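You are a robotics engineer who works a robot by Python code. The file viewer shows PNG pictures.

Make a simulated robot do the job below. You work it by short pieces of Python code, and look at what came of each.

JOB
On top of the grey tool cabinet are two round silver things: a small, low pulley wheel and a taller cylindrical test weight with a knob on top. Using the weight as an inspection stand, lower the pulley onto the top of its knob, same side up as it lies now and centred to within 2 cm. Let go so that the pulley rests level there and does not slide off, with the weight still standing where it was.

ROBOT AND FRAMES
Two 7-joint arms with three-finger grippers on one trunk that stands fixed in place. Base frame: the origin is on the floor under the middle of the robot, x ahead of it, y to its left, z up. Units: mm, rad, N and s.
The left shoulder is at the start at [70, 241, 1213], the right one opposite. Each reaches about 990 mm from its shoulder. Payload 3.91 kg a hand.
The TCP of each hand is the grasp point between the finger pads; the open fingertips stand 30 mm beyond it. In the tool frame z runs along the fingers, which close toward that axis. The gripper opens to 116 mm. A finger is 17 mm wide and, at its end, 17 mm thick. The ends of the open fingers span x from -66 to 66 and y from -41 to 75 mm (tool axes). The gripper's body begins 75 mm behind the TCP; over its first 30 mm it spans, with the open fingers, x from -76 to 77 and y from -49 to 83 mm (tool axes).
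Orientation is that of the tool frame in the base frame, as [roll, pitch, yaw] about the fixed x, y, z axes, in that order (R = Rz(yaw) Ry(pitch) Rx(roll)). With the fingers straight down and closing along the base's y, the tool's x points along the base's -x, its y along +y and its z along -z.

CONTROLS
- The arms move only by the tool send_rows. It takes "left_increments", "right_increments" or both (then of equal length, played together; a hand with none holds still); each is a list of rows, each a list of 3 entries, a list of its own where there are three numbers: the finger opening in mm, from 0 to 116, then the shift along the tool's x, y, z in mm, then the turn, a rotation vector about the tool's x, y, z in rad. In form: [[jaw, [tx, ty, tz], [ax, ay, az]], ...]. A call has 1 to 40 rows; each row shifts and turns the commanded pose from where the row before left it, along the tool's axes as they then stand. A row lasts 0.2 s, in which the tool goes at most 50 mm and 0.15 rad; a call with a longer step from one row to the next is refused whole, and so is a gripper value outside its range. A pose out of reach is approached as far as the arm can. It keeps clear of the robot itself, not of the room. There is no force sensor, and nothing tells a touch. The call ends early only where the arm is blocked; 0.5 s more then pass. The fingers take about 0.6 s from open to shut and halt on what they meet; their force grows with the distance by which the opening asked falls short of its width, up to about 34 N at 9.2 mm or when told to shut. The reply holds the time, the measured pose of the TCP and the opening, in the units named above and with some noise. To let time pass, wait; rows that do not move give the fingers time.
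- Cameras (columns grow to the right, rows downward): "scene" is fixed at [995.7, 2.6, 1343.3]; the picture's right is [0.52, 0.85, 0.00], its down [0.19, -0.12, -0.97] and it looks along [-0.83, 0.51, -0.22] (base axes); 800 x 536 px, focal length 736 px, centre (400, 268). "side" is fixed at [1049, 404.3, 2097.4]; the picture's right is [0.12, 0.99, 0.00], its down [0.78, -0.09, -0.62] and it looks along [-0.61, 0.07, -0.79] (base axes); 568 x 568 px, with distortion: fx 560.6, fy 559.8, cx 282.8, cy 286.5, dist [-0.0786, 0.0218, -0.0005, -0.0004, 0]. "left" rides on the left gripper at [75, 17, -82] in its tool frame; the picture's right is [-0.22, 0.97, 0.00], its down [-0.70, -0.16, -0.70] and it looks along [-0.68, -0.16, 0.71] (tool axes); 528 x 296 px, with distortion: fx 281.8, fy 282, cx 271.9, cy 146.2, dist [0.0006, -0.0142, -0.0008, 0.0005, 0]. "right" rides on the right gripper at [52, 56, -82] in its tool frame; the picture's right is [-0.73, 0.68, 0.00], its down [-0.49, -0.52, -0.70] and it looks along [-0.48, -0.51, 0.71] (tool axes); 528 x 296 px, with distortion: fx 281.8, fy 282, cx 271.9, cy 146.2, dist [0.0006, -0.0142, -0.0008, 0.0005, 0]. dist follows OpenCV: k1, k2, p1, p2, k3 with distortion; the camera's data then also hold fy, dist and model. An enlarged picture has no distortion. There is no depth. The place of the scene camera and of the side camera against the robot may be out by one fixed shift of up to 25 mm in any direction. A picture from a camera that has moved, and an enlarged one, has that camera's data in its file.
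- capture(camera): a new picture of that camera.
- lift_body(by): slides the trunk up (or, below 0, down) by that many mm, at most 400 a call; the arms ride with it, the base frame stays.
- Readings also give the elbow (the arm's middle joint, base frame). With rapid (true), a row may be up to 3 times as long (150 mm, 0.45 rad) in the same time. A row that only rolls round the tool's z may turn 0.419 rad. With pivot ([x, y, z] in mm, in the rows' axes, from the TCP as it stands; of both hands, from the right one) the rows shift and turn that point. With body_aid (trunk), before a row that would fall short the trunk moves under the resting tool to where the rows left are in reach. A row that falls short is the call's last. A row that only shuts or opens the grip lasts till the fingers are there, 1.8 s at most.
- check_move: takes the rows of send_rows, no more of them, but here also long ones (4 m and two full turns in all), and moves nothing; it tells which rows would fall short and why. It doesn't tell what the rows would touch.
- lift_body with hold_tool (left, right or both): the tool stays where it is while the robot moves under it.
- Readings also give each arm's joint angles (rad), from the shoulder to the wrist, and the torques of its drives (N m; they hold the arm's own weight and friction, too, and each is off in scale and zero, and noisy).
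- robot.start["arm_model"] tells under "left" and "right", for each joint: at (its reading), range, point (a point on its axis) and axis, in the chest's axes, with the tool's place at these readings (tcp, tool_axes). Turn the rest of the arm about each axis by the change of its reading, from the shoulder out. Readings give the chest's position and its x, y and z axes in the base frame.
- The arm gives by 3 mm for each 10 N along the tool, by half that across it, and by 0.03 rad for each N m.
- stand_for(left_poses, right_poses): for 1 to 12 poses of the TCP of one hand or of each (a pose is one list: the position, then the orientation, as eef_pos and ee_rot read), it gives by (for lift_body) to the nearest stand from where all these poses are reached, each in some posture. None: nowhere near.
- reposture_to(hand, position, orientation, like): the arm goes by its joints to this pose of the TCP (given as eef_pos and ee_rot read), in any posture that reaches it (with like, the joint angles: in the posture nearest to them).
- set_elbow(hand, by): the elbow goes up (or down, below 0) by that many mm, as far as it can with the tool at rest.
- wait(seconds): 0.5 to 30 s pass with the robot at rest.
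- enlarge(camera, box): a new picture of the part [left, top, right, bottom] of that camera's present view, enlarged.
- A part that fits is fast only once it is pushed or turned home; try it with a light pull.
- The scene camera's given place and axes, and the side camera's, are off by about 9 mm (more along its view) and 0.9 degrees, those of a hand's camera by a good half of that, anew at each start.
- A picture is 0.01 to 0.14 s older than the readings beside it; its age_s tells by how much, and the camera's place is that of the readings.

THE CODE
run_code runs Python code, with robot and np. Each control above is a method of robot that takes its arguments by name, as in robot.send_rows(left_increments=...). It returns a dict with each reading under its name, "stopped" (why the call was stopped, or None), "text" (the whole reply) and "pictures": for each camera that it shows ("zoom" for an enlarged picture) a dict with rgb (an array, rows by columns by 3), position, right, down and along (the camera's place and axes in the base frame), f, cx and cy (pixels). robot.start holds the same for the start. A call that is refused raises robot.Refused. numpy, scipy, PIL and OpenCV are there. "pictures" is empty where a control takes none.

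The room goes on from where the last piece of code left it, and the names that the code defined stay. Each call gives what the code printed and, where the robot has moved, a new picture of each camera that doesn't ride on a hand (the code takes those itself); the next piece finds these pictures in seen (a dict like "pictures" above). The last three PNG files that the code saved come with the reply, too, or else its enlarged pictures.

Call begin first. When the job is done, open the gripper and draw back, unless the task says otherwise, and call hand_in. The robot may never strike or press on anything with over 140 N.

Request:
begin()

```text
The code runs in /workdir/runs/start0.
time: 0.0
left_eef_pos: [421.6, 572.4, 1196.5]
left_ee_rot: [3.139, 0.001, -3.141]
left_finger_gap: 116.1
left_joint angles: [2.838, 0.023, -0.876, 1.798, 0.62, -1.34, -0.581]
left_joint torques: [15.44, -10.37, -3.94, -10.14, -0.11, 0.09, 0.38]
left_elbow: [198.0, 275.3, 1559.9]
right_eef_pos: [428.3, 66.7, 1178.3]
right_ee_rot: [3.14, -0.003, 3.139]
right_finger_gap: 116.1
right_joint angles: [2.238, 0.297, 1.405, 1.857, 1.656, 1.744, -2.21]
right_joint torques: [21.16, 5.32, 14.73, -8.86, 0.08, -0.07, -0.08]
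right_elbow: [358.8, -318.9, 1432.9]
trunk travel left (down, up): [-750.0, 90.0]
chest position: [5.2, 1.4, 1212.3]
chest axes: [[1.0, -0.0002, -0.0033], [0.0002, 1.0, -0.0013], [0.0033, 0.0013, 1.0]]
at 0 s; pictures: scene, side
```

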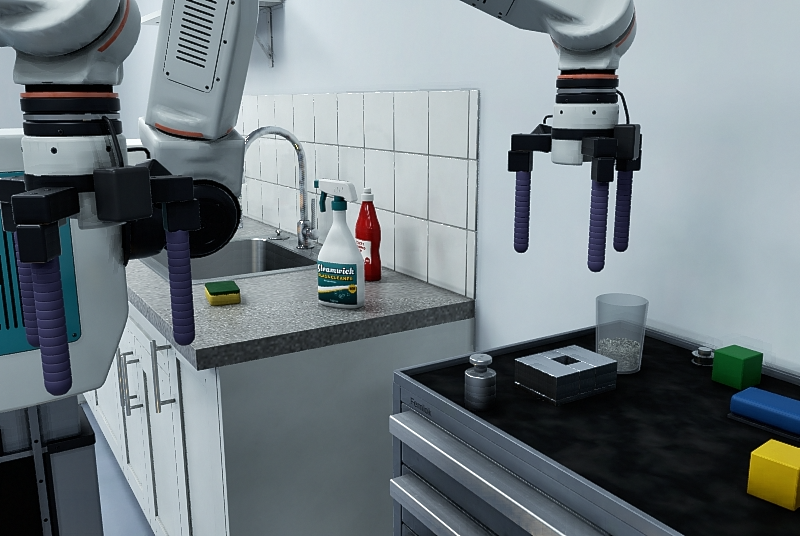

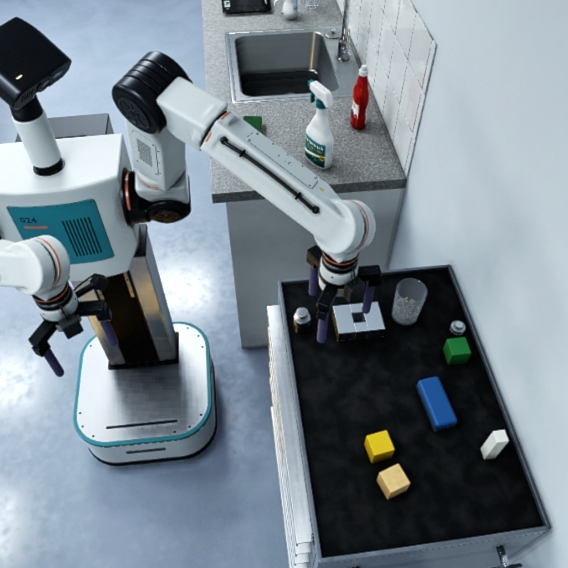

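```python
from PIL import Image
import json
def save(p,name,scale=1):
    im=Image.fromarray(p['rgb'])
    if scale!=1: im=im.resize((int(im.width*scale),int(im.height*scale)),Image.LANCZOS)
    im.save(name)
print(robot.start.keys())
for k,p in robot.start['pictures'].items():
    print(k,{a:b for a,b in p.items() if a!='rgb'})
print(robot.start['arm_model'])
z1=robot.enlarge(camera='scene',box=[660,320,780,400]); save(z1['pictures']['zoom'],'a.png')
print({a:b for a,b in z1['pictures']['zoom'].items() if a!='rgb'})
z2=robot.enlarge(camera='scene',box=[430,340,550,420]); save(z2['pictures']['zoom'],'b.png')
c=robot.capture(camera='left'); save(c['pictures']['left'],'c.png',2)
print({a:b for a,b in c['pictures']['left'].items() if a!='rgb'})
```

```text
dict_keys(['stopped', 'text', 'time', 'left_eef_pos', 'left_ee_rot', 'left_finger_gap', 'left_joint angles', 'left_joint torques', 'left_elbow', 'right_eef_pos', 'right_ee_rot', 'right_finger_gap', 'right_joint angles', 'right_joint torques', 'right_elbow', 'trunk travel left (down, up)', 'chest position', 'chest axes', 'pictures', 'arm_model'])
scene {'position': array([ 995.7,    2.6, 1343.3]), 'right': array([0.5233, 0.8522, 0.    ]), 'down': array([ 0.1906, -0.117 , -0.9747]), 'along': array([-0.8306,  0.51  , -0.2236]), 'f': 736.3, 'cx': 400.0, 'cy': 268.0, 'age_s': 0.101}
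right {'position': array([ 377.9,  123.4, 1261. ]), 'right': array([ 0.7334,  0.6799, -0.0018]), 'down': array([ 0.487 , -0.5234,  0.6992]), 'along': array([ 0.4745, -0.5135, -0.7149]), 'f': 281.8, 'cx': 271.9, 'cy': 146.2, 'fy': 282.0, 'dist': array([ 0.0006, -0.0142, -0.0008,  0.0005,  0.    ]), 'model': 'radial', 'age_s': 0.096}
left {'position': array([ 348.2,  589.5, 1280.4]), 'right': array([ 2.241e-01,  9.746e-01, -5.000e-04]), 'down': array([ 0.6969, -0.1599,  0.6991]), 'along': array([ 0.6812, -0.1571, -0.715 ]), 'f': 281.8, 'cx': 271.9, 'cy': 146.2, 'fy': 282.0, 'dist': array([ 0.0006, -0.0142, -0.0008,  0.0005,  0.    ]), 'model': 'radial', 'age_s': 0.09}
side {'position': array([1049. ,  404.3, 2097.4]), 'right': array([0.1169, 0.9931, 0.    ]), 'down': array([ 0.7823, -0.0921, -0.6161]), 'along': array([-0.6118,  0.072 , -0.7877]), 'f': 560.6, 'cx': 282.8, 'cy': 286.5, 'fy': 559.8, 'dist': array([-0.0786,  0.0218, -0.0005, -0.0004,  0.    ]), 'model': 'radial', 'age_s': 0.108}
{'left': {'at': [2.83773, 0.02356, -0.87616, 1.79821, 0.61924, -1.34111, -0.58172], 'range': [[-1.15192, 2.96706], [-0.40143, 2.56563], [-2.56563, 2.56563], [0.03491, 2.51327], [-2.86234, 2.86234], [-2.86234, 2.86234], [-3.00197, 3.00197]], 'point': [[66.0, 163.5, 0.8], [66.0, 239.4, 0.9], [98.8, 241.9, 106.9], [195.2, 272.6, 347.7], [274.4, 371.7, 324.5], [413.2, 568.9, 214.3], [413.6, 569.0, 159.3]], 'axis': [[0.0, -1.0, -0.0013], [-0.9552, -0.0004, 0.296], [-0.2959, -0.0222, -0.955], [-0.7383, 0.6396, 0.2139], [-0.5237, -0.7436, 0.4158], [0.4723, -0.7249, 0.5014], [-0.0063, -0.0024, 1.0]], 'slides': [False, False, False, False, False, False, False], 'tcp': [414.6, 569.4, -10.7], 'tool_axes': [[-1.0, 0.0005, -0.0063], [0.0005, 1.0, 0.0024], [0.0063, 0.0024, -1.0]]}, 'right': {'at': [2.23716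, 0.29706, 1.40551, 1.85773, 1.65702, 1.74393, -2.21028], 'range': [[-1.15192, 2.96706], [-0.40143, 2.56563], [-2.56563, 2.56563], [0.03491, 2.51327], [-2.86234, 2.86234], [-2.86234, 2.86234], [-3.00197, 3.00197]], 'point': [[66.0, -166.7, 0.4], [66.0, -242.6, 0.3], [149.2, -275.2, 66.1], [354.1, -320.6, 221.5], [393.4, -197.8, 225.7], [420.7, 64.0, 194.3], [421.0, 64.1, 139.3]], 'axis': [[0.0, -1.0, -0.0013], [0.6207, 0.001, -0.784], [0.7497, -0.2935, 0.5932], [-0.5745, 0.1563, 0.8034], [0.103, 0.9876, -0.1185], [-0.6919, 0.5183, -0.5027], [0.0052, 0.002, -1.0]], 'slides': [False, False, False, False, False, False, False], 'tcp': [421.9, 64.5, -30.7], 'tool_axes': [[-1.0, 0.0007, -0.0052], [0.0007, 1.0, 0.002], [0.0052, 0.002, -1.0]]}}
{'position': array([ 995.7,    2.6, 1343.3]), 'right': array([0.5233, 0.8522, 0.    ]), 'down': array([ 0.1906, -0.117 , -0.9747]), 'along': array([-0.8306,  0.51  , -0.2236]), 'f': 4908.8, 'cx': -1733.3, 'cy': -345.3, 'age_s': 0.101}
{'position': array([ 348.2,  589.5, 1280.4]), 'right': array([ 2.241e-01,  9.746e-01, -5.000e-04]), 'down': array([ 0.6969, -0.1599,  0.6991]), 'along': array([ 0.6812, -0.1571, -0.715 ]), 'f': 281.8, 'cx': 271.9, 'cy': 146.2, 'fy': 282.0, 'dist': array([ 0.0006, -0.0142, -0.0008,  0.0005,  0.    ]), 'model': 'radial', 'age_s': 0.09}
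at 0 s; pictures: a.png, b.png, c.png
```

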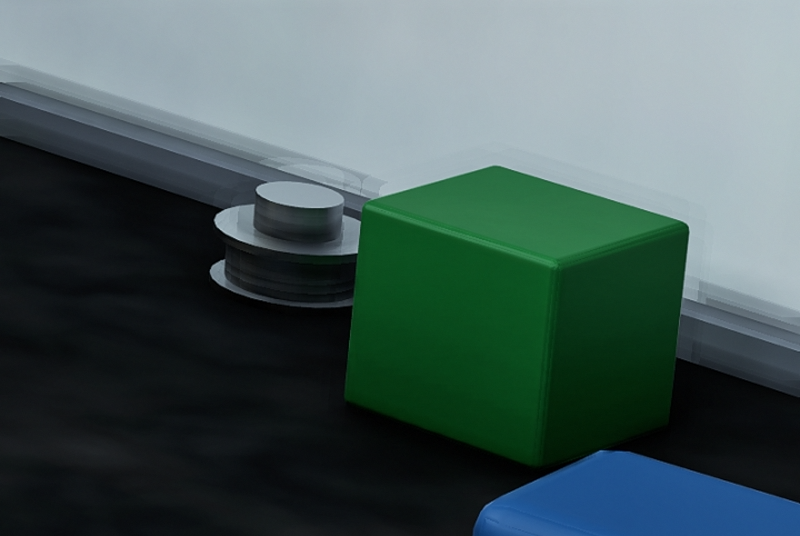

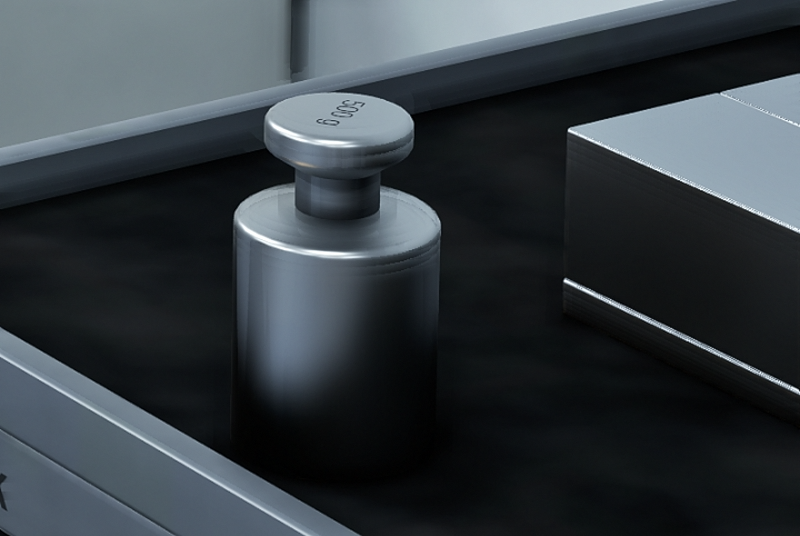

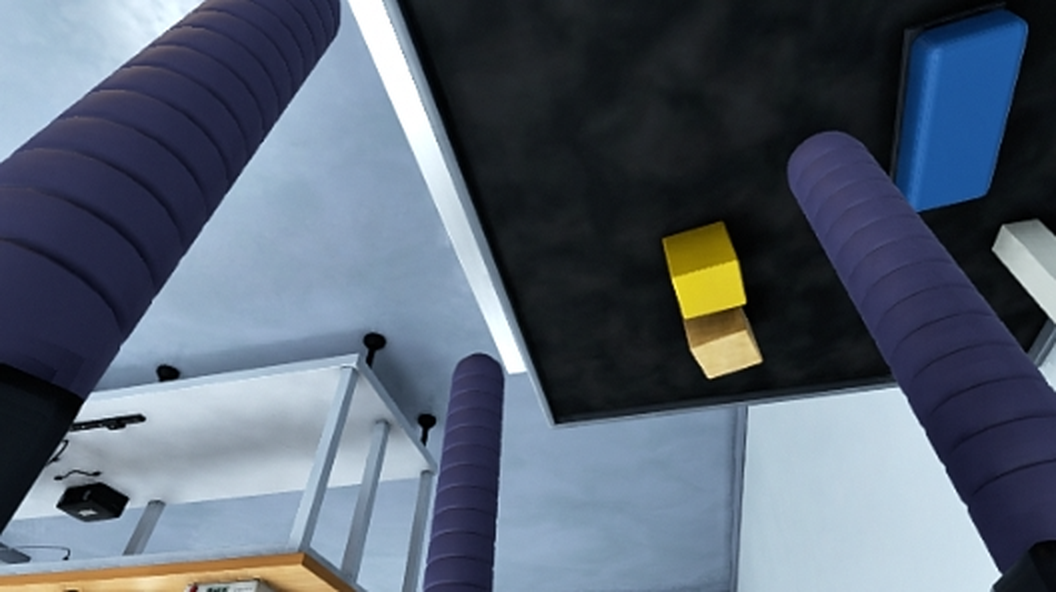

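```python
import cv2
from scipy.spatial.transform import Rotation as Rot
def ray(p,u,v):
    fy=p.get('fy',p['f'])
    if 'dist' in p and p['dist'] is not None:
        K=np.array([[p['f'],0,p['cx']],[0,fy,p['cy']],[0,0,1.]])
        x,y=cv2.undistortPoints(np.array([[[u,v]]],float),K,np.array(p['dist'],float))[0,0]
    else:
        x=(u-p['cx'])/p['f']; y=(v-p['cy'])/fy
    d=np.array(p['along'])+x*np.array(p['right'])+y*np.array(p['down'])
    return np.array(p['position'],float),d/np.linalg.norm(d)
def proj(p,X):
    d=np.array(X,float)-p['position']
    c=np.array([d@p['right'],d@p['down'],d@p['along']])
    fy=p.get('fy',p['f'])
    if 'dist' in p and p['dist'] is not None:
        K=np.array([[p['f'],0,p['cx']],[0,fy,p['cy']],[0,0,1.]])
        return cv2.projectPoints(c[None],np.zeros(3),np.zeros(3),K,np.array(p['dist'],float))[0][0,0]
    return np.array([p['f']*c[0]/c[2]+p['cx'],fy*c[1]/c[2]+p['cy']])
def tri(rays):
    A=np.zeros((3,3));b=np.zeros(3)
    for o,d in rays:
        M=np.eye(3)-np.outer(d,d);A+=M;b+=M@o
    X=np.linalg.solve(A,b)
    return X,[round(float(np.linalg.norm((np.eye(3)-np.outer(d,d))@(X-o))),1) for o,d in rays]
def onz(p,u,v,z):
    o,d=ray(p,u,v); return o+d*(z-o[2])/d[2]
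np.set_printoptions(precision=2,suppress=True)
Z1=z1['pictures']['zoom'];Z2=z2['pictures']['zoom']
Z3=robot.enlarge(camera='side',box=[400,280,500,380])['pictures']['zoom']; save(Z3,'a.png')
Z4=robot.enlarge(camera='side',box=[265,270,365,370])['pictures']['zoom']; save(Z4,'b.png')
Z5=robot.enlarge(camera='side',box=[260,240,560,568])['pictures']['zoom']; save(Z5,'c.png')
print(Z3['rgb'].shape)
```

```text
(568, 568, 3)
at 0 s; pictures: a.png, b.png, c.png
```

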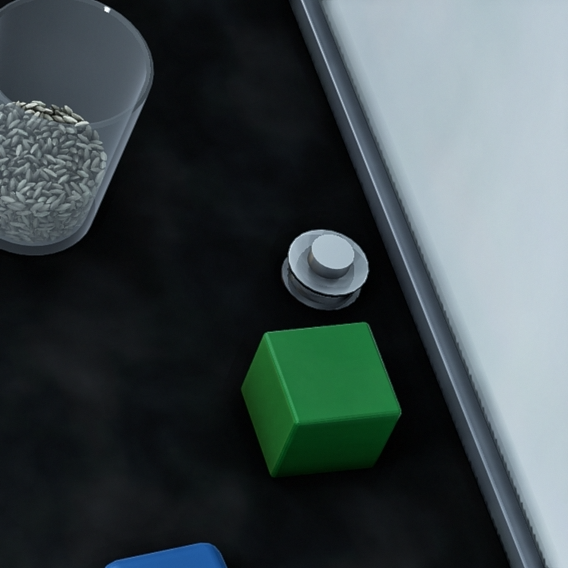

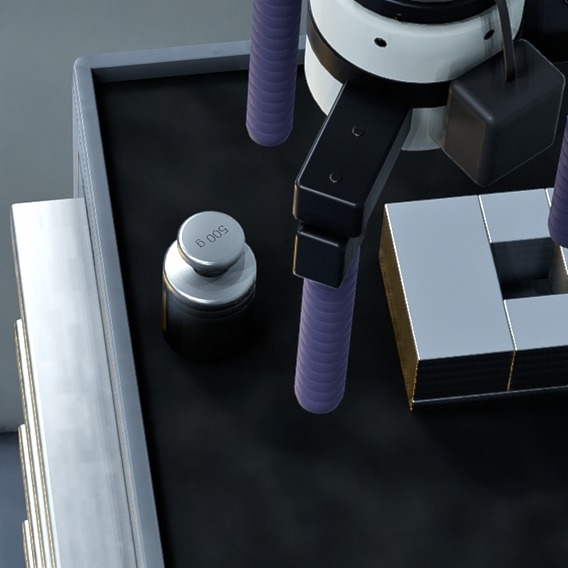

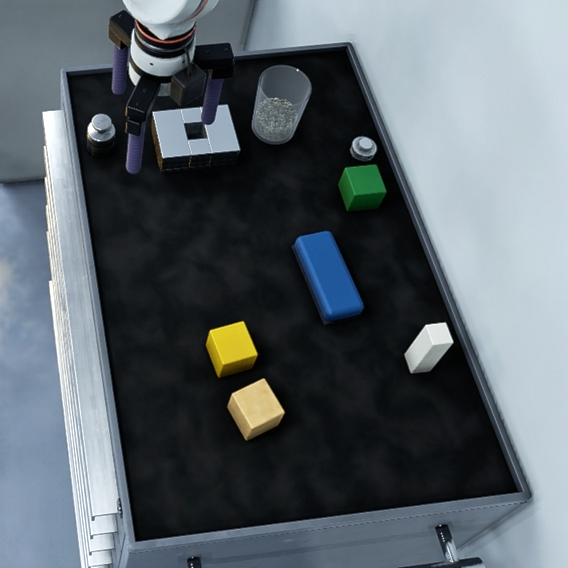

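```python
hub,e=tri([ray(Z1,299,195),ray(Z3,332,252)]);print('hub top',hub,e)
knob,e=tri([ray(Z2,339,119),ray(Z4,211,238)]);print('knob top',knob,e)
for nm,a,b in [('g front',(556,265),(297,422)),('g left',(365,205),(266,333)),('g back',(497,167),(368,323)),('g right',(688,225),(401,412)),('g front bot',(540,467),(273,477))]:
    print(nm,*tri([ray(Z1,*a),ray(Z3,*b)]))
d=np.linalg.norm(hub-Z1['position']); 
dep=(hub-Z1['position'])@Z1['along']
print('hub dia',89*dep/Z1['f'],'flange',(2*(292-214))*dep/Z1['f'])
dep3=(hub-Z3['position'])@Z3['along']
print('hub dia',44*dep3/Z3['f'],'flange',81*dep3/Z3['f'])
dep=(knob-Z2['position'])@Z2['along'];print('knob',150*dep/Z2['f'],'body',207*dep/Z2['f'])
dep=(knob-Z4['position'])@Z4['along'];print('knob',67*dep/Z4['f'],'body',93*dep/Z4['f'])
S=robot.start['pictures']['scene'];D=robot.start['pictures']['side']
print('fingertips')
print(tri([ray(S,596,270),ray(Z4,320,405)]))
print(tri([ray(S,521,251),ray(Z4,270,138)]))
print('cab corner',tri([ray(S,395,372),ray(Z4,77,60)]))
print('cab corner2',tri([ray(S,640,322),ray(Z5,351,42)]))
print('cup',tri([ray(S,622,299),ray(Z5,285,88)]))
for z in [955,975]:
  print([onz(Z5,u,v,z) for u,v in [(351,42),(531,497),(62,69),(128,548)]])
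```

```text
hub top [356.65 913.27 989.21] [3.2, 3.2]
knob top [ 305.25  540.39 1031.07] [4.1, 4.1]
g front [ 449.57  863.13 1011.44] [3.3, 3.3]
g left [ 406.4   863.66 1010.92] [3.3, 3.3]
g back [ 406.68  906.85 1011.34] [3.2, 3.2]
g right [ 449.84  906.29 1011.68] [3.0, 3.0]
g front bot [451.01 862.79 969.7 ] [3.4, 3.4]
hub dia 19.479772591387444 flange 34.14432049726339
hub dia 18.91904393356772 flange 34.8282399686133
knob 28.038482418232316 body 38.6931057371606
knob 27.59625790692014 body 38.305253512590646
fingertips
(array([ 479.73,  548.75, 1176.09]), [2.9, 2.9])
(array([ 363.83,  549.34, 1175.5 ]), [3.2, 3.2])
cab corner (array([160.16, 501.9 , 972.97]), [5.3, 5.3])
cab corner2 (array([183.16, 956.53, 985.31]), [18.0, 18.0])
cup (array([ 302.37,  794.63, 1068.55]), [1.9, 1.9])
[array([139.64, 965.6 , 955.  ]), array([828.95, 964.59, 955.  ]), array([140.54, 500.35, 955.  ]), array([827.66, 496.59, 955.  ])]
[array([155.56, 955.78, 975.  ]), array([832.8 , 954.78, 975.  ]), array([156.45, 498.67, 975.  ]), array([831.53, 494.97, 975.  ])]
at 0 s; pictures: none, as the robot has not moved
```

```python
Z6=robot.enlarge(camera='scene',box=[420,70,540,150])['pictures']['zoom']; save(Z6,'a.png')
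Z7=robot.enlarge(camera='side',box=[380,20,460,100])['pictures']['zoom']; save(Z7,'b.png')
Z8=robot.enlarge(camera='scene',box=[460,20,700,290])['pictures']['zoom']; save(Z8,'c.png')
print(tri([ray(S,479,90),ray(D,436,46)]))
print(tri([ray(S,474,300),ray(D,405,180)]))
state=robot.start
def pose(st=None):
    st=st or state
    return np.array(st['left_eef_pos'],float),Rot.from_euler('xyz',st['left_ee_rot'])
def Rdown(yaw_deg,tilt=0):
    # yaw_deg: heading of tool x in the base; tilt: top of the hand leans toward base -y
    return Rot.from_euler('x',tilt,degrees=True)*Rot.from_euler('z',yaw_deg,degrees=True)*Rot.from_euler('x',180,degrees=True)
def mkrows(p0,R0,p1,R1,jaw,step=25,rstep=0.1,rv=None):
    rv=(R0.inv()*R1).as_rotvec() if rv is None else np.array(rv)
    dp=np.array(p1,float)-p0
    n=int(max(1,np.ceil(np.linalg.norm(dp)/step),np.ceil(np.linalg.norm(rv)/rstep)))
    rows=[];R=R0
    for i in range(n):
        rows.append([float(jaw),R.inv().apply(dp/n).tolist(),(rv/n).tolist()])
        R=R*Rot.from_rotvec(rv/n)
    return rows
p0,R0=pose()
rows=mkrows(p0,R0,p0,Rdown(0),116,rv=[0,0,-np.pi])
rows2=mkrows(p0,Rdown(0),[356,903,1000],Rdown(0),116,step=100)
print(robot.check_move(left_increments=[[116,[0,0,0],[0,0,-np.pi/4]]]*4+rows2)['text'])
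```

```text
(array([-253.68,  957.55, 1363.07]), [3.4, 3.4])
(array([-242.36,  947.78,  918.09]), [4.1, 4.1])
every row is in reach
at 0 s; pictures: scene, side, a.png, b.png, c.png
```

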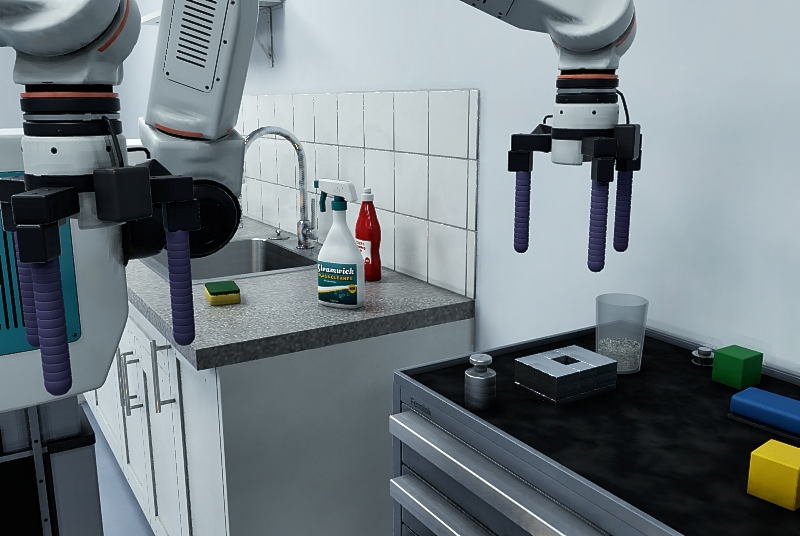

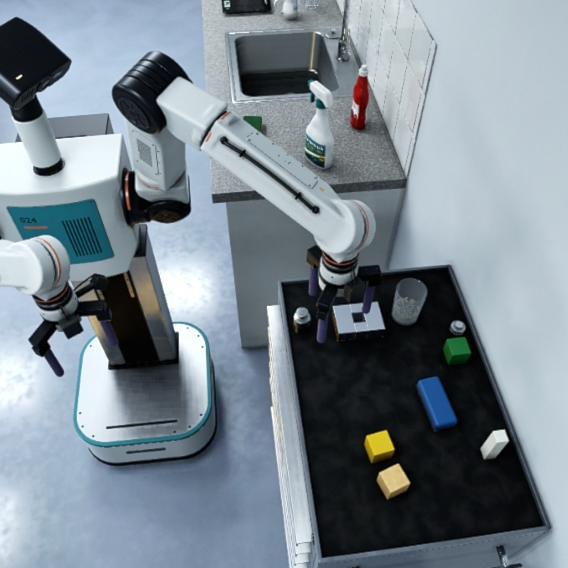

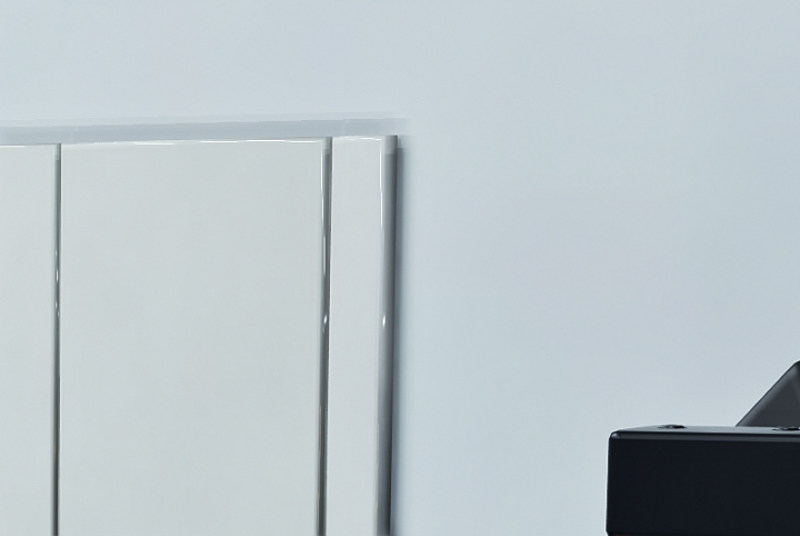

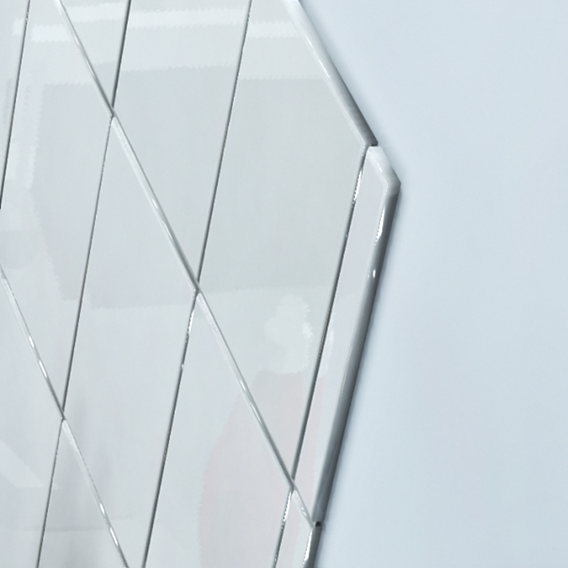

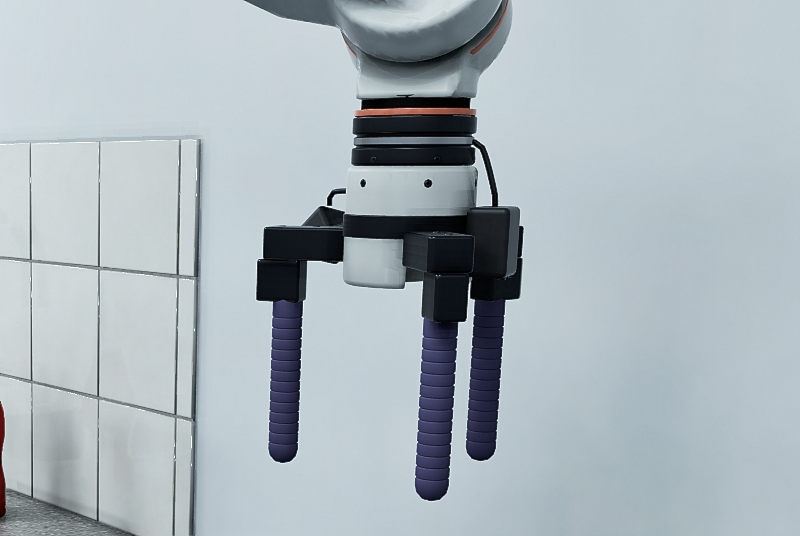

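```python
def send(rows,**kw):
    global state
    for i in range(0,len(rows),40):
        state=robot.send_rows(left_increments=rows[i:i+40],**kw)
        if state['stopped']:
            print('STOPPED',state['stopped']);break
    return state
def show():
    p,R=pose()
    print('t',state['time'],'pos',p,'rot',state['left_ee_rot'],'gap',state['left_finger_gap'],'q',state['left_joint angles'],'elbow',state['left_elbow'],'tq',state['left_joint torques'],'chest',state['chest position'])
cmd=[p0.copy(),R0]
def go(p1,R1=None,jaw=None,step=25,rstep=0.1,rv=None):
    global curjaw
    if jaw is not None: curjaw=jaw
    if R1 is None: R1=cmd[1]
    send(mkrows(cmd[0],cmd[1],p1,R1,curjaw,step,rstep,rv))
    cmd[0]=np.array(p1,float);cmd[1]=R1
    show()
curjaw=116
rv=(R0.inv()*Rdown(270)).as_rotvec();print(rv)
go([421,600,1196],Rdown(270),rstep=0.12)
go([421,640,1196],Rdown(0),jaw=50,rstep=0.12)
c=robot.capture(camera='left'); L1=c['pictures']['left']; save(L1,'c.png',2)
Z8=robot.enlarge(camera='scene',box=[480,0,780,290])['pictures']['zoom']; save(Z8,'a.png')
```

```text
[ 0.    0.   -1.57]
t 4.0 pos [ 420.8  599.  1199.1] rot [3.138, -0.003, -1.572] gap 116.1 q [2.566, -0.082, -1.148, 1.738, 1.023, -1.506, 0.742] elbow [284.0, 239.6, 1516.1] tq [18.69, -9.2, -7.62, -8.68, -0.17, 0.01, 0.41] chest [5.5, 1.3, 1212.2]
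t 7.1 pos [ 421.4  639.6 1198.6] rot [3.136, 0.003, 0.002] gap 49.5 q [2.402, -0.03, -1.304, 1.63, 1.227, -1.641, 2.243] elbow [326.6, 259.6, 1482.2] tq [19.36, -9.11, -9.26, -8.34, -0.07, 0.11, 0.31] chest [5.5, 1.5, 1212.3]
at 7 s; pictures: scene, side, c.png, a.png
```

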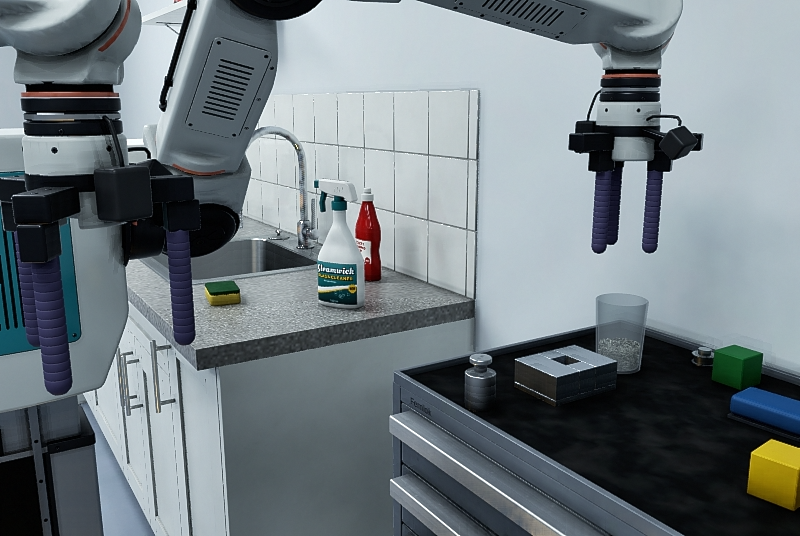

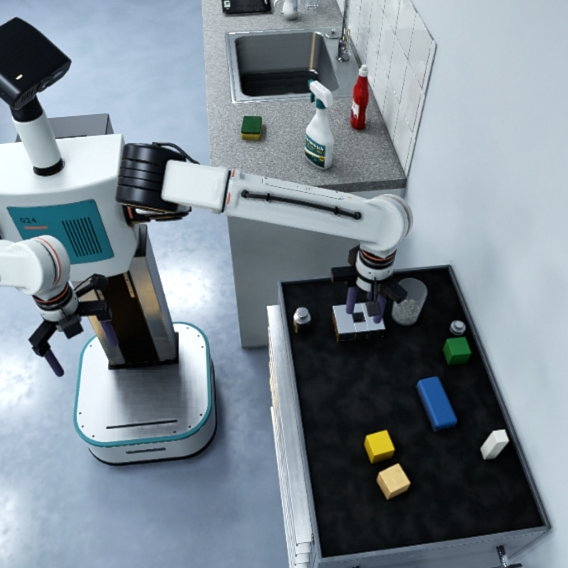

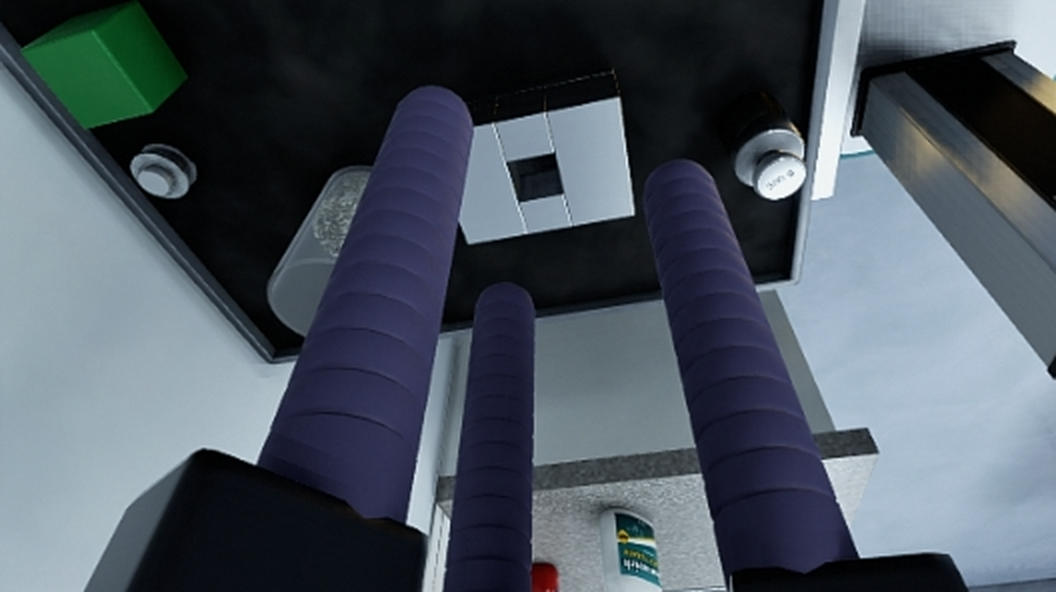

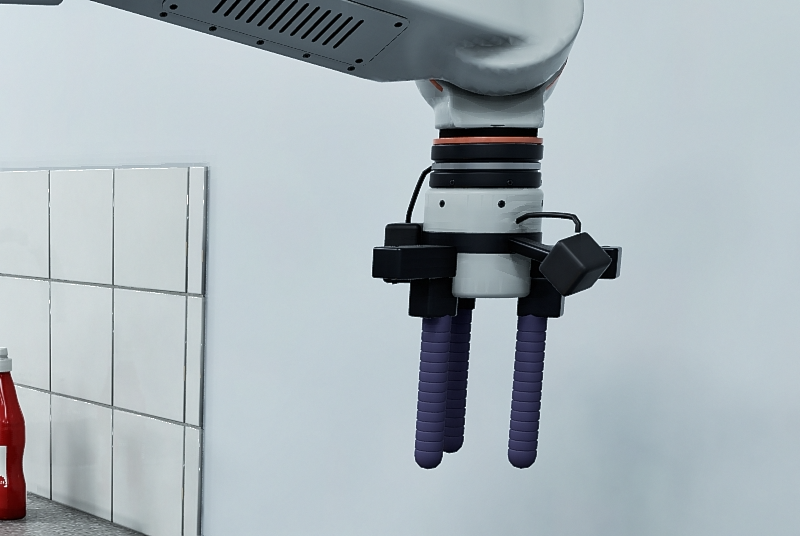

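```python
def zoom(cam,X,w,name=None,aspect=None):
    p=robot.capture(camera=cam)['pictures'][cam]
    H,W=p['rgb'].shape[:2]
    u,v=proj(p,X); h=w*H/W
    l=int(round(min(max(u-w/2,0),W-w)));t=int(round(min(max(v-h/2,0),H-h)))
    r=robot.enlarge(camera=cam,box=[l,t,int(l+w),int(t+h)])
    z=r['pictures']['zoom']; z['pose']=pose()
    if name: save(z,name,2 if cam=='left' else 1)
    return z
A1=zoom('left',[390,895,990],160,'a.png')
A2=zoom('left',[305,530,1020],100,'b.png')
A3=zoom('left',[160,945,975],100,'c.png')
print(proj(A1,hub)*2,proj(A2,knob)*2)
```

```text
[456.61 472.79] [450.39 371.79]
at 7 s; pictures: a.png, b.png, c.png
```

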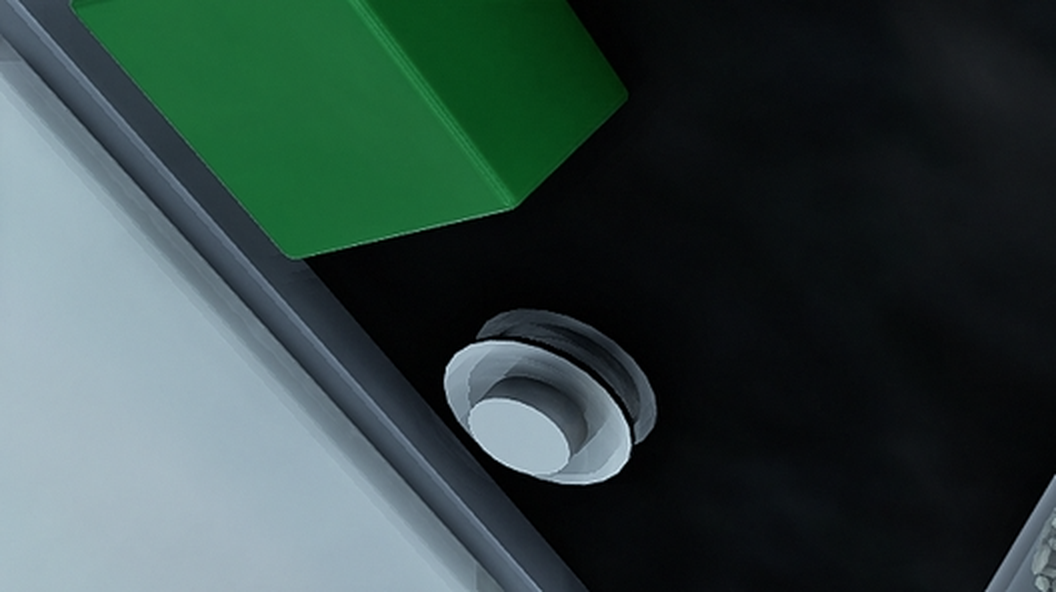

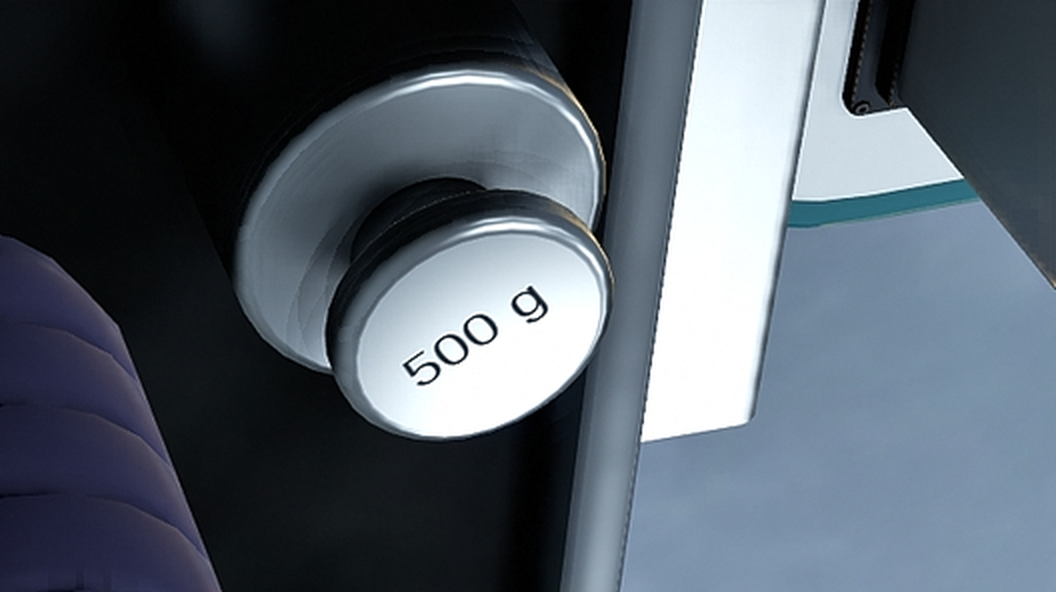

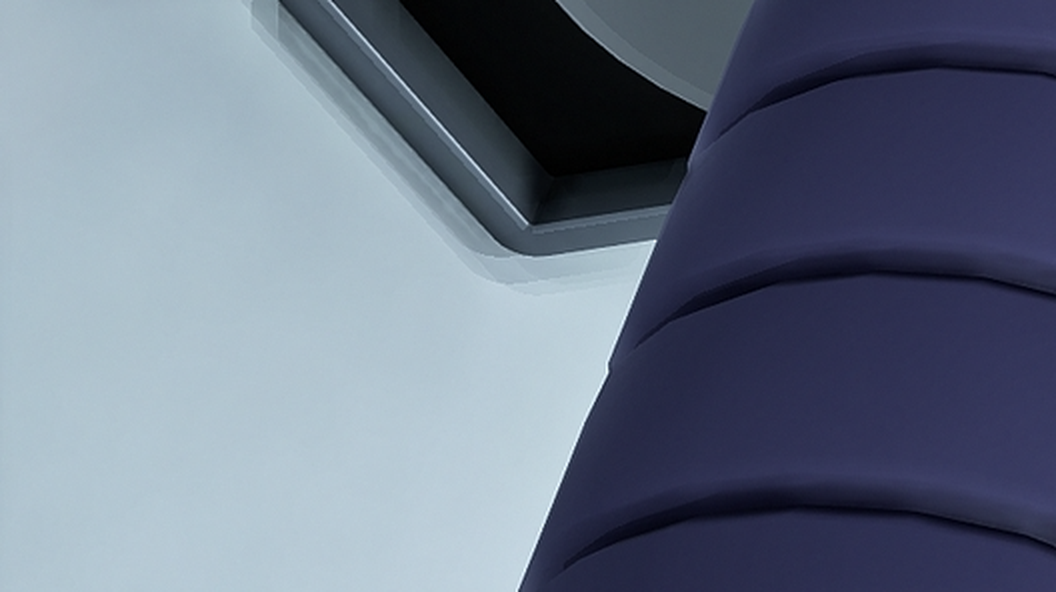

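```python
obs=[]  # (name, picture, u, v, camera)
def add(name,p,u,v,cam,s=1):
    if s!=1: u=(u+0.5)/s-0.5; v=(v+0.5)/s-0.5
    obs.append((name,p,u,v,cam))
add('hub',Z1,299,195,'scene');add('hub',Z3,332,252,'side');add('hub',A1,519,436,'left',2)
add('knob',Z2,339,117,'scene');add('knob',Z4,211,237,'side');add('knob',A2,477,334,'left',2)
add('gl',Z1,364,205,'scene');add('gl',Z3,266,333,'side');add('gl',A1,512,207,'left',2)
add('gb',Z1,497,166,'scene');add('gb',Z3,368,323,'side');add('gb',A1,292,259,'left',2)
add('gf',Z1,556,265,'scene');add('gf',Z3,297,422,'side')
add('gr',Z1,688,225,'scene');add('gr',Z3,401,412,'side');add('gr',A1,72,6,'left',2)
add('tile',Z6,397,136,'scene');add('tile',Z7,401,182,'side')
add('c_in',A3,531,227,'left',2)
go([440,850,1150],jaw=116)
c=robot.capture(camera='left'); L2=c['pictures']['left']; L2['pose']=pose(); save(L2,'c.png',2)
B1=zoom('left',[365,900,985],130,'a.png')
B2=zoom('left',[160,945,975],100,'b.png')
```

```text
t 9.9 pos [ 439.2  851.6 1149.6] rot [3.139, 0.003, 0.002] gap 115.7 q [2.248, 0.621, -1.216, 0.782, 1.218, -1.812, 2.449] elbow [298.9, 482.3, 1380.1] tq [20.04, -16.76, -6.4, -8.52, -0.1, 0.19, 0.32] chest [3.1, 2.9, 1212.6]
at 10 s; pictures: scene, side, c.png, a.png, b.png
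```

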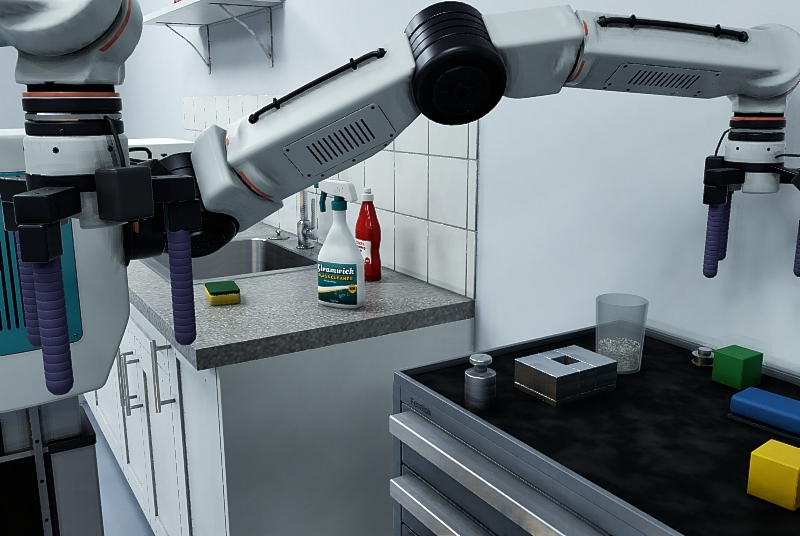

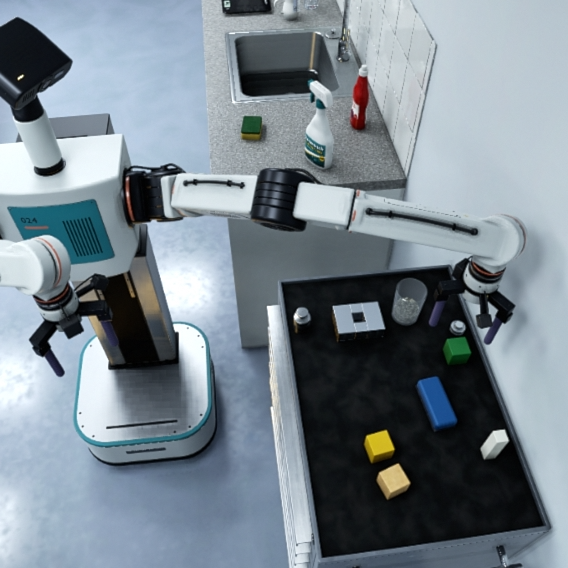

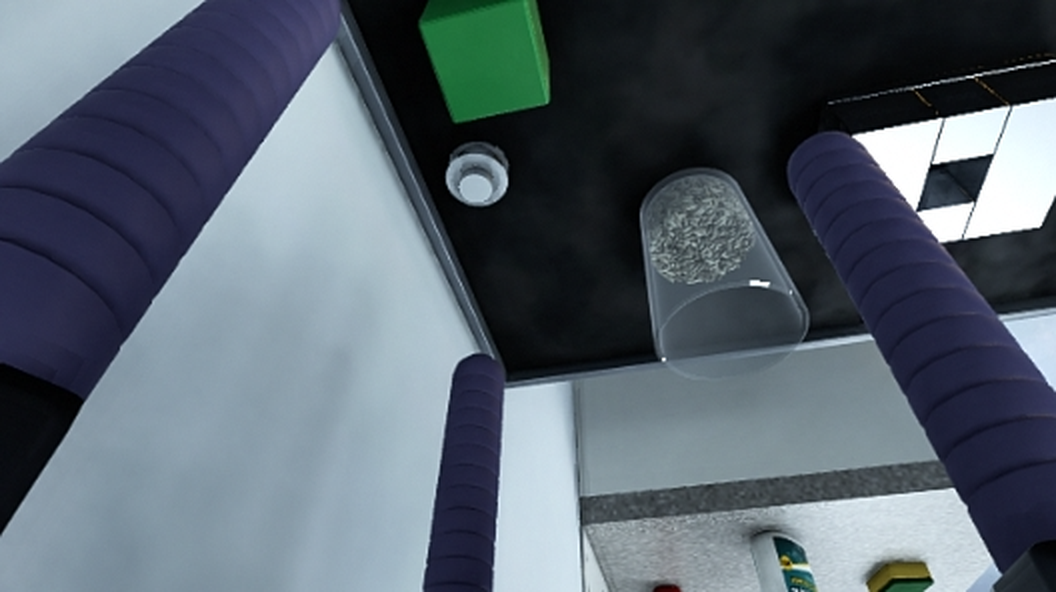

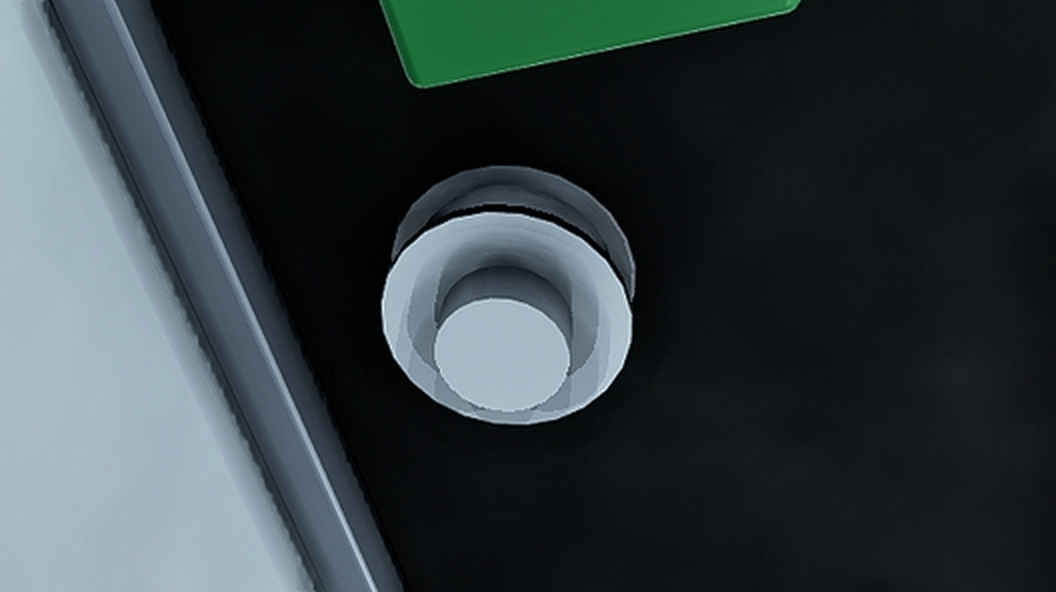

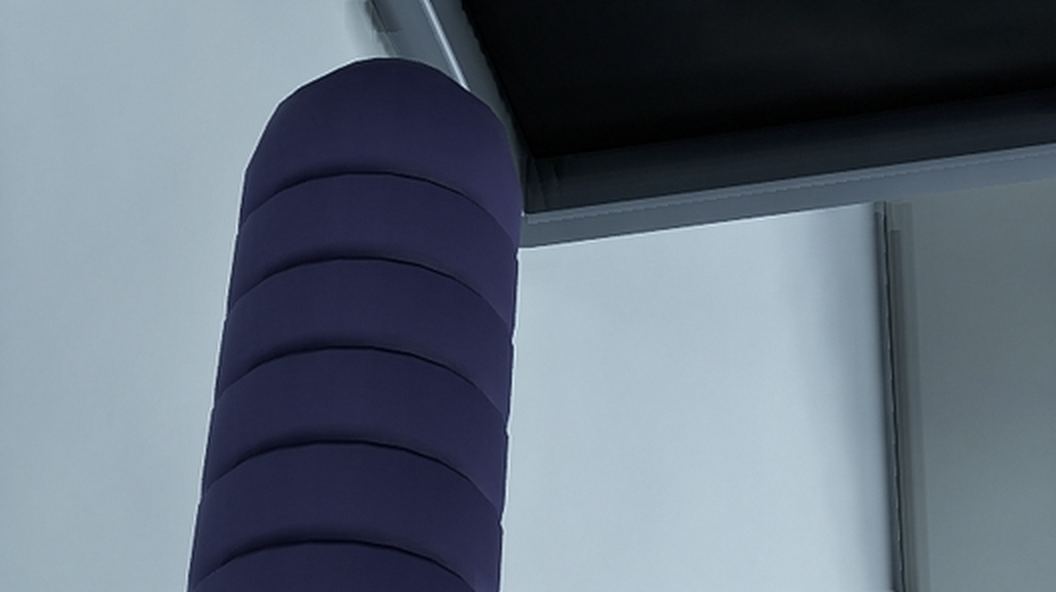

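```python
add('hub',B1,502,354,'left',2);add('gb',B1,420,86,'left',2);add('gl',B1,798,10,'left',2)
add('c_in',B2,524,213,'left',2)
def tips(p,R,gap):
    r=gap/2+8.5
    return [p+R.apply([r*np.cos(a),r*np.sin(a),21.5]) for a in np.radians([90,210,330])]
p,R=pose(); T=tips(p,R,116)
F1=zoom('scene',p+[0,0,-10],150,'a.png'); F2=zoom('side',p+[0,0,20],110,'b.png')
print([proj(F1,t) for t in T],[proj(F2,t) for t in T])
B3=zoom('left',[-245,945,900],100,'c.png')
```

```text
[array([288.93, 351.76]), array([342.84, 258.7 ]), array([778.39, 350.17])] [array([100.19, 353.64]), array([288.82, 219.8 ]), array([380.12, 447.6 ])]
at 10 s; pictures: a.png, b.png, c.png
```

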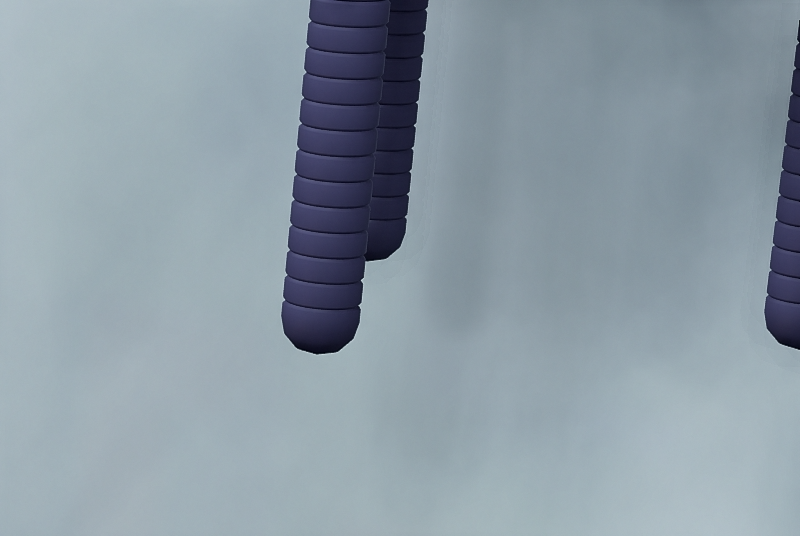

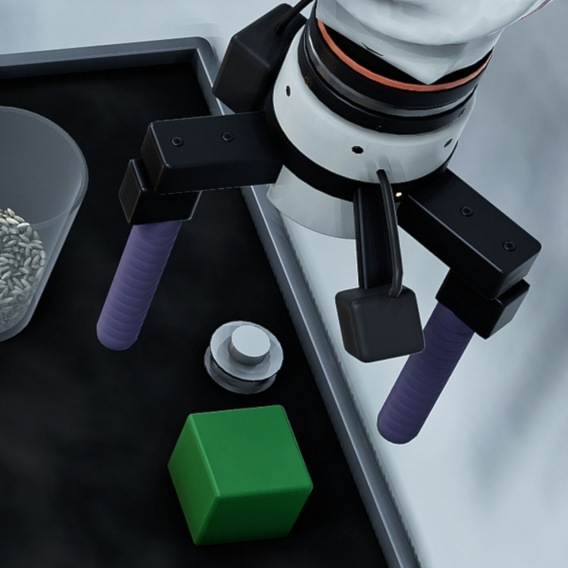

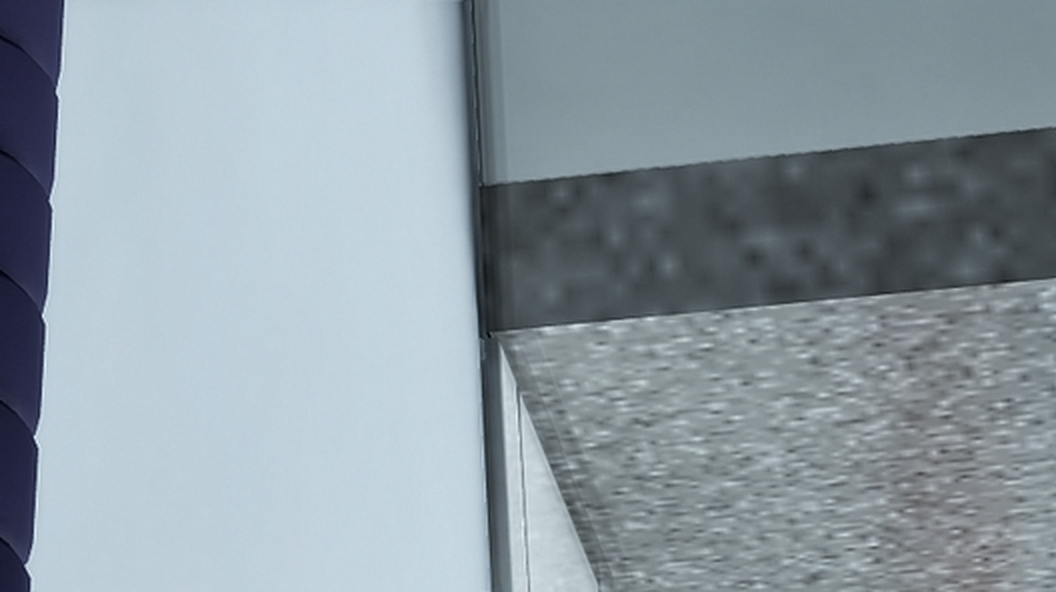

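```python
known={}
known['tA0'],known['tA1'],known['tA2']=T
add('tA0',F1,320.5,315,'scene');add('tA1',F1,371,226,'scene');add('tA0',F2,117,330,'side');add('tA2',F2,398,424,'side')
T0=tips(*pose(robot.start),116); known['tS1'],known['tS2']=T0[1],T0[2]
add('tS1',Z4,318,391,'side');add('tS2',Z4,269,123,'side')
T1=tips(np.array([421.4,639.6,1198.6]),Rot.from_euler('xyz',[3.136,0.003,0.002]),50); known['tB0'],known['tB1'],known['tB2']=T1
add('tB0',Z8,428.5,455,'scene');add('tB1',Z8,452,440,'scene');add('tB2',Z8,521.5,454,'scene')
add('wallA',B3,481,338,'left',2)
go([400,780,1160])
go([380,780,1160],Rdown(270),rstep=0.12)
c=robot.capture(camera='left'); L3=c['pictures']['left']; L3['pose']=pose(); save(L3,'c.png',2)
C1=zoom('left',[390,900,990],160,'a.png')
C2=zoom('left',[160,945,975],100,'b.png')
```

```text
t 11.8 pos [ 398.   776.5 1164.5] rot [3.141, 0.003, 0.0] gap 115.7 q [2.335, 0.339, -1.33, 1.276, 1.215, -1.651, 2.204] elbow [320.5, 396.2, 1439.4] tq [18.58, -13.59, -8.57, -8.54, -0.13, 0.03, 0.41] chest [3.4, 2.7, 1212.1]
t 15.2 pos [ 381.3  777.6 1163. ] rot [3.14, -0.006, -1.568] gap 115.7 q [2.475, 0.368, -1.239, 1.316, 0.993, -1.545, 0.653] elbow [283.1, 404.5, 1469.7] tq [16.94, -15.85, -7.03, -9.51, -0.11, 0.05, 0.41] chest [4.5, 3.0, 1211.9]
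at 15 s; pictures: scene, side, c.png, a.png, b.png
```

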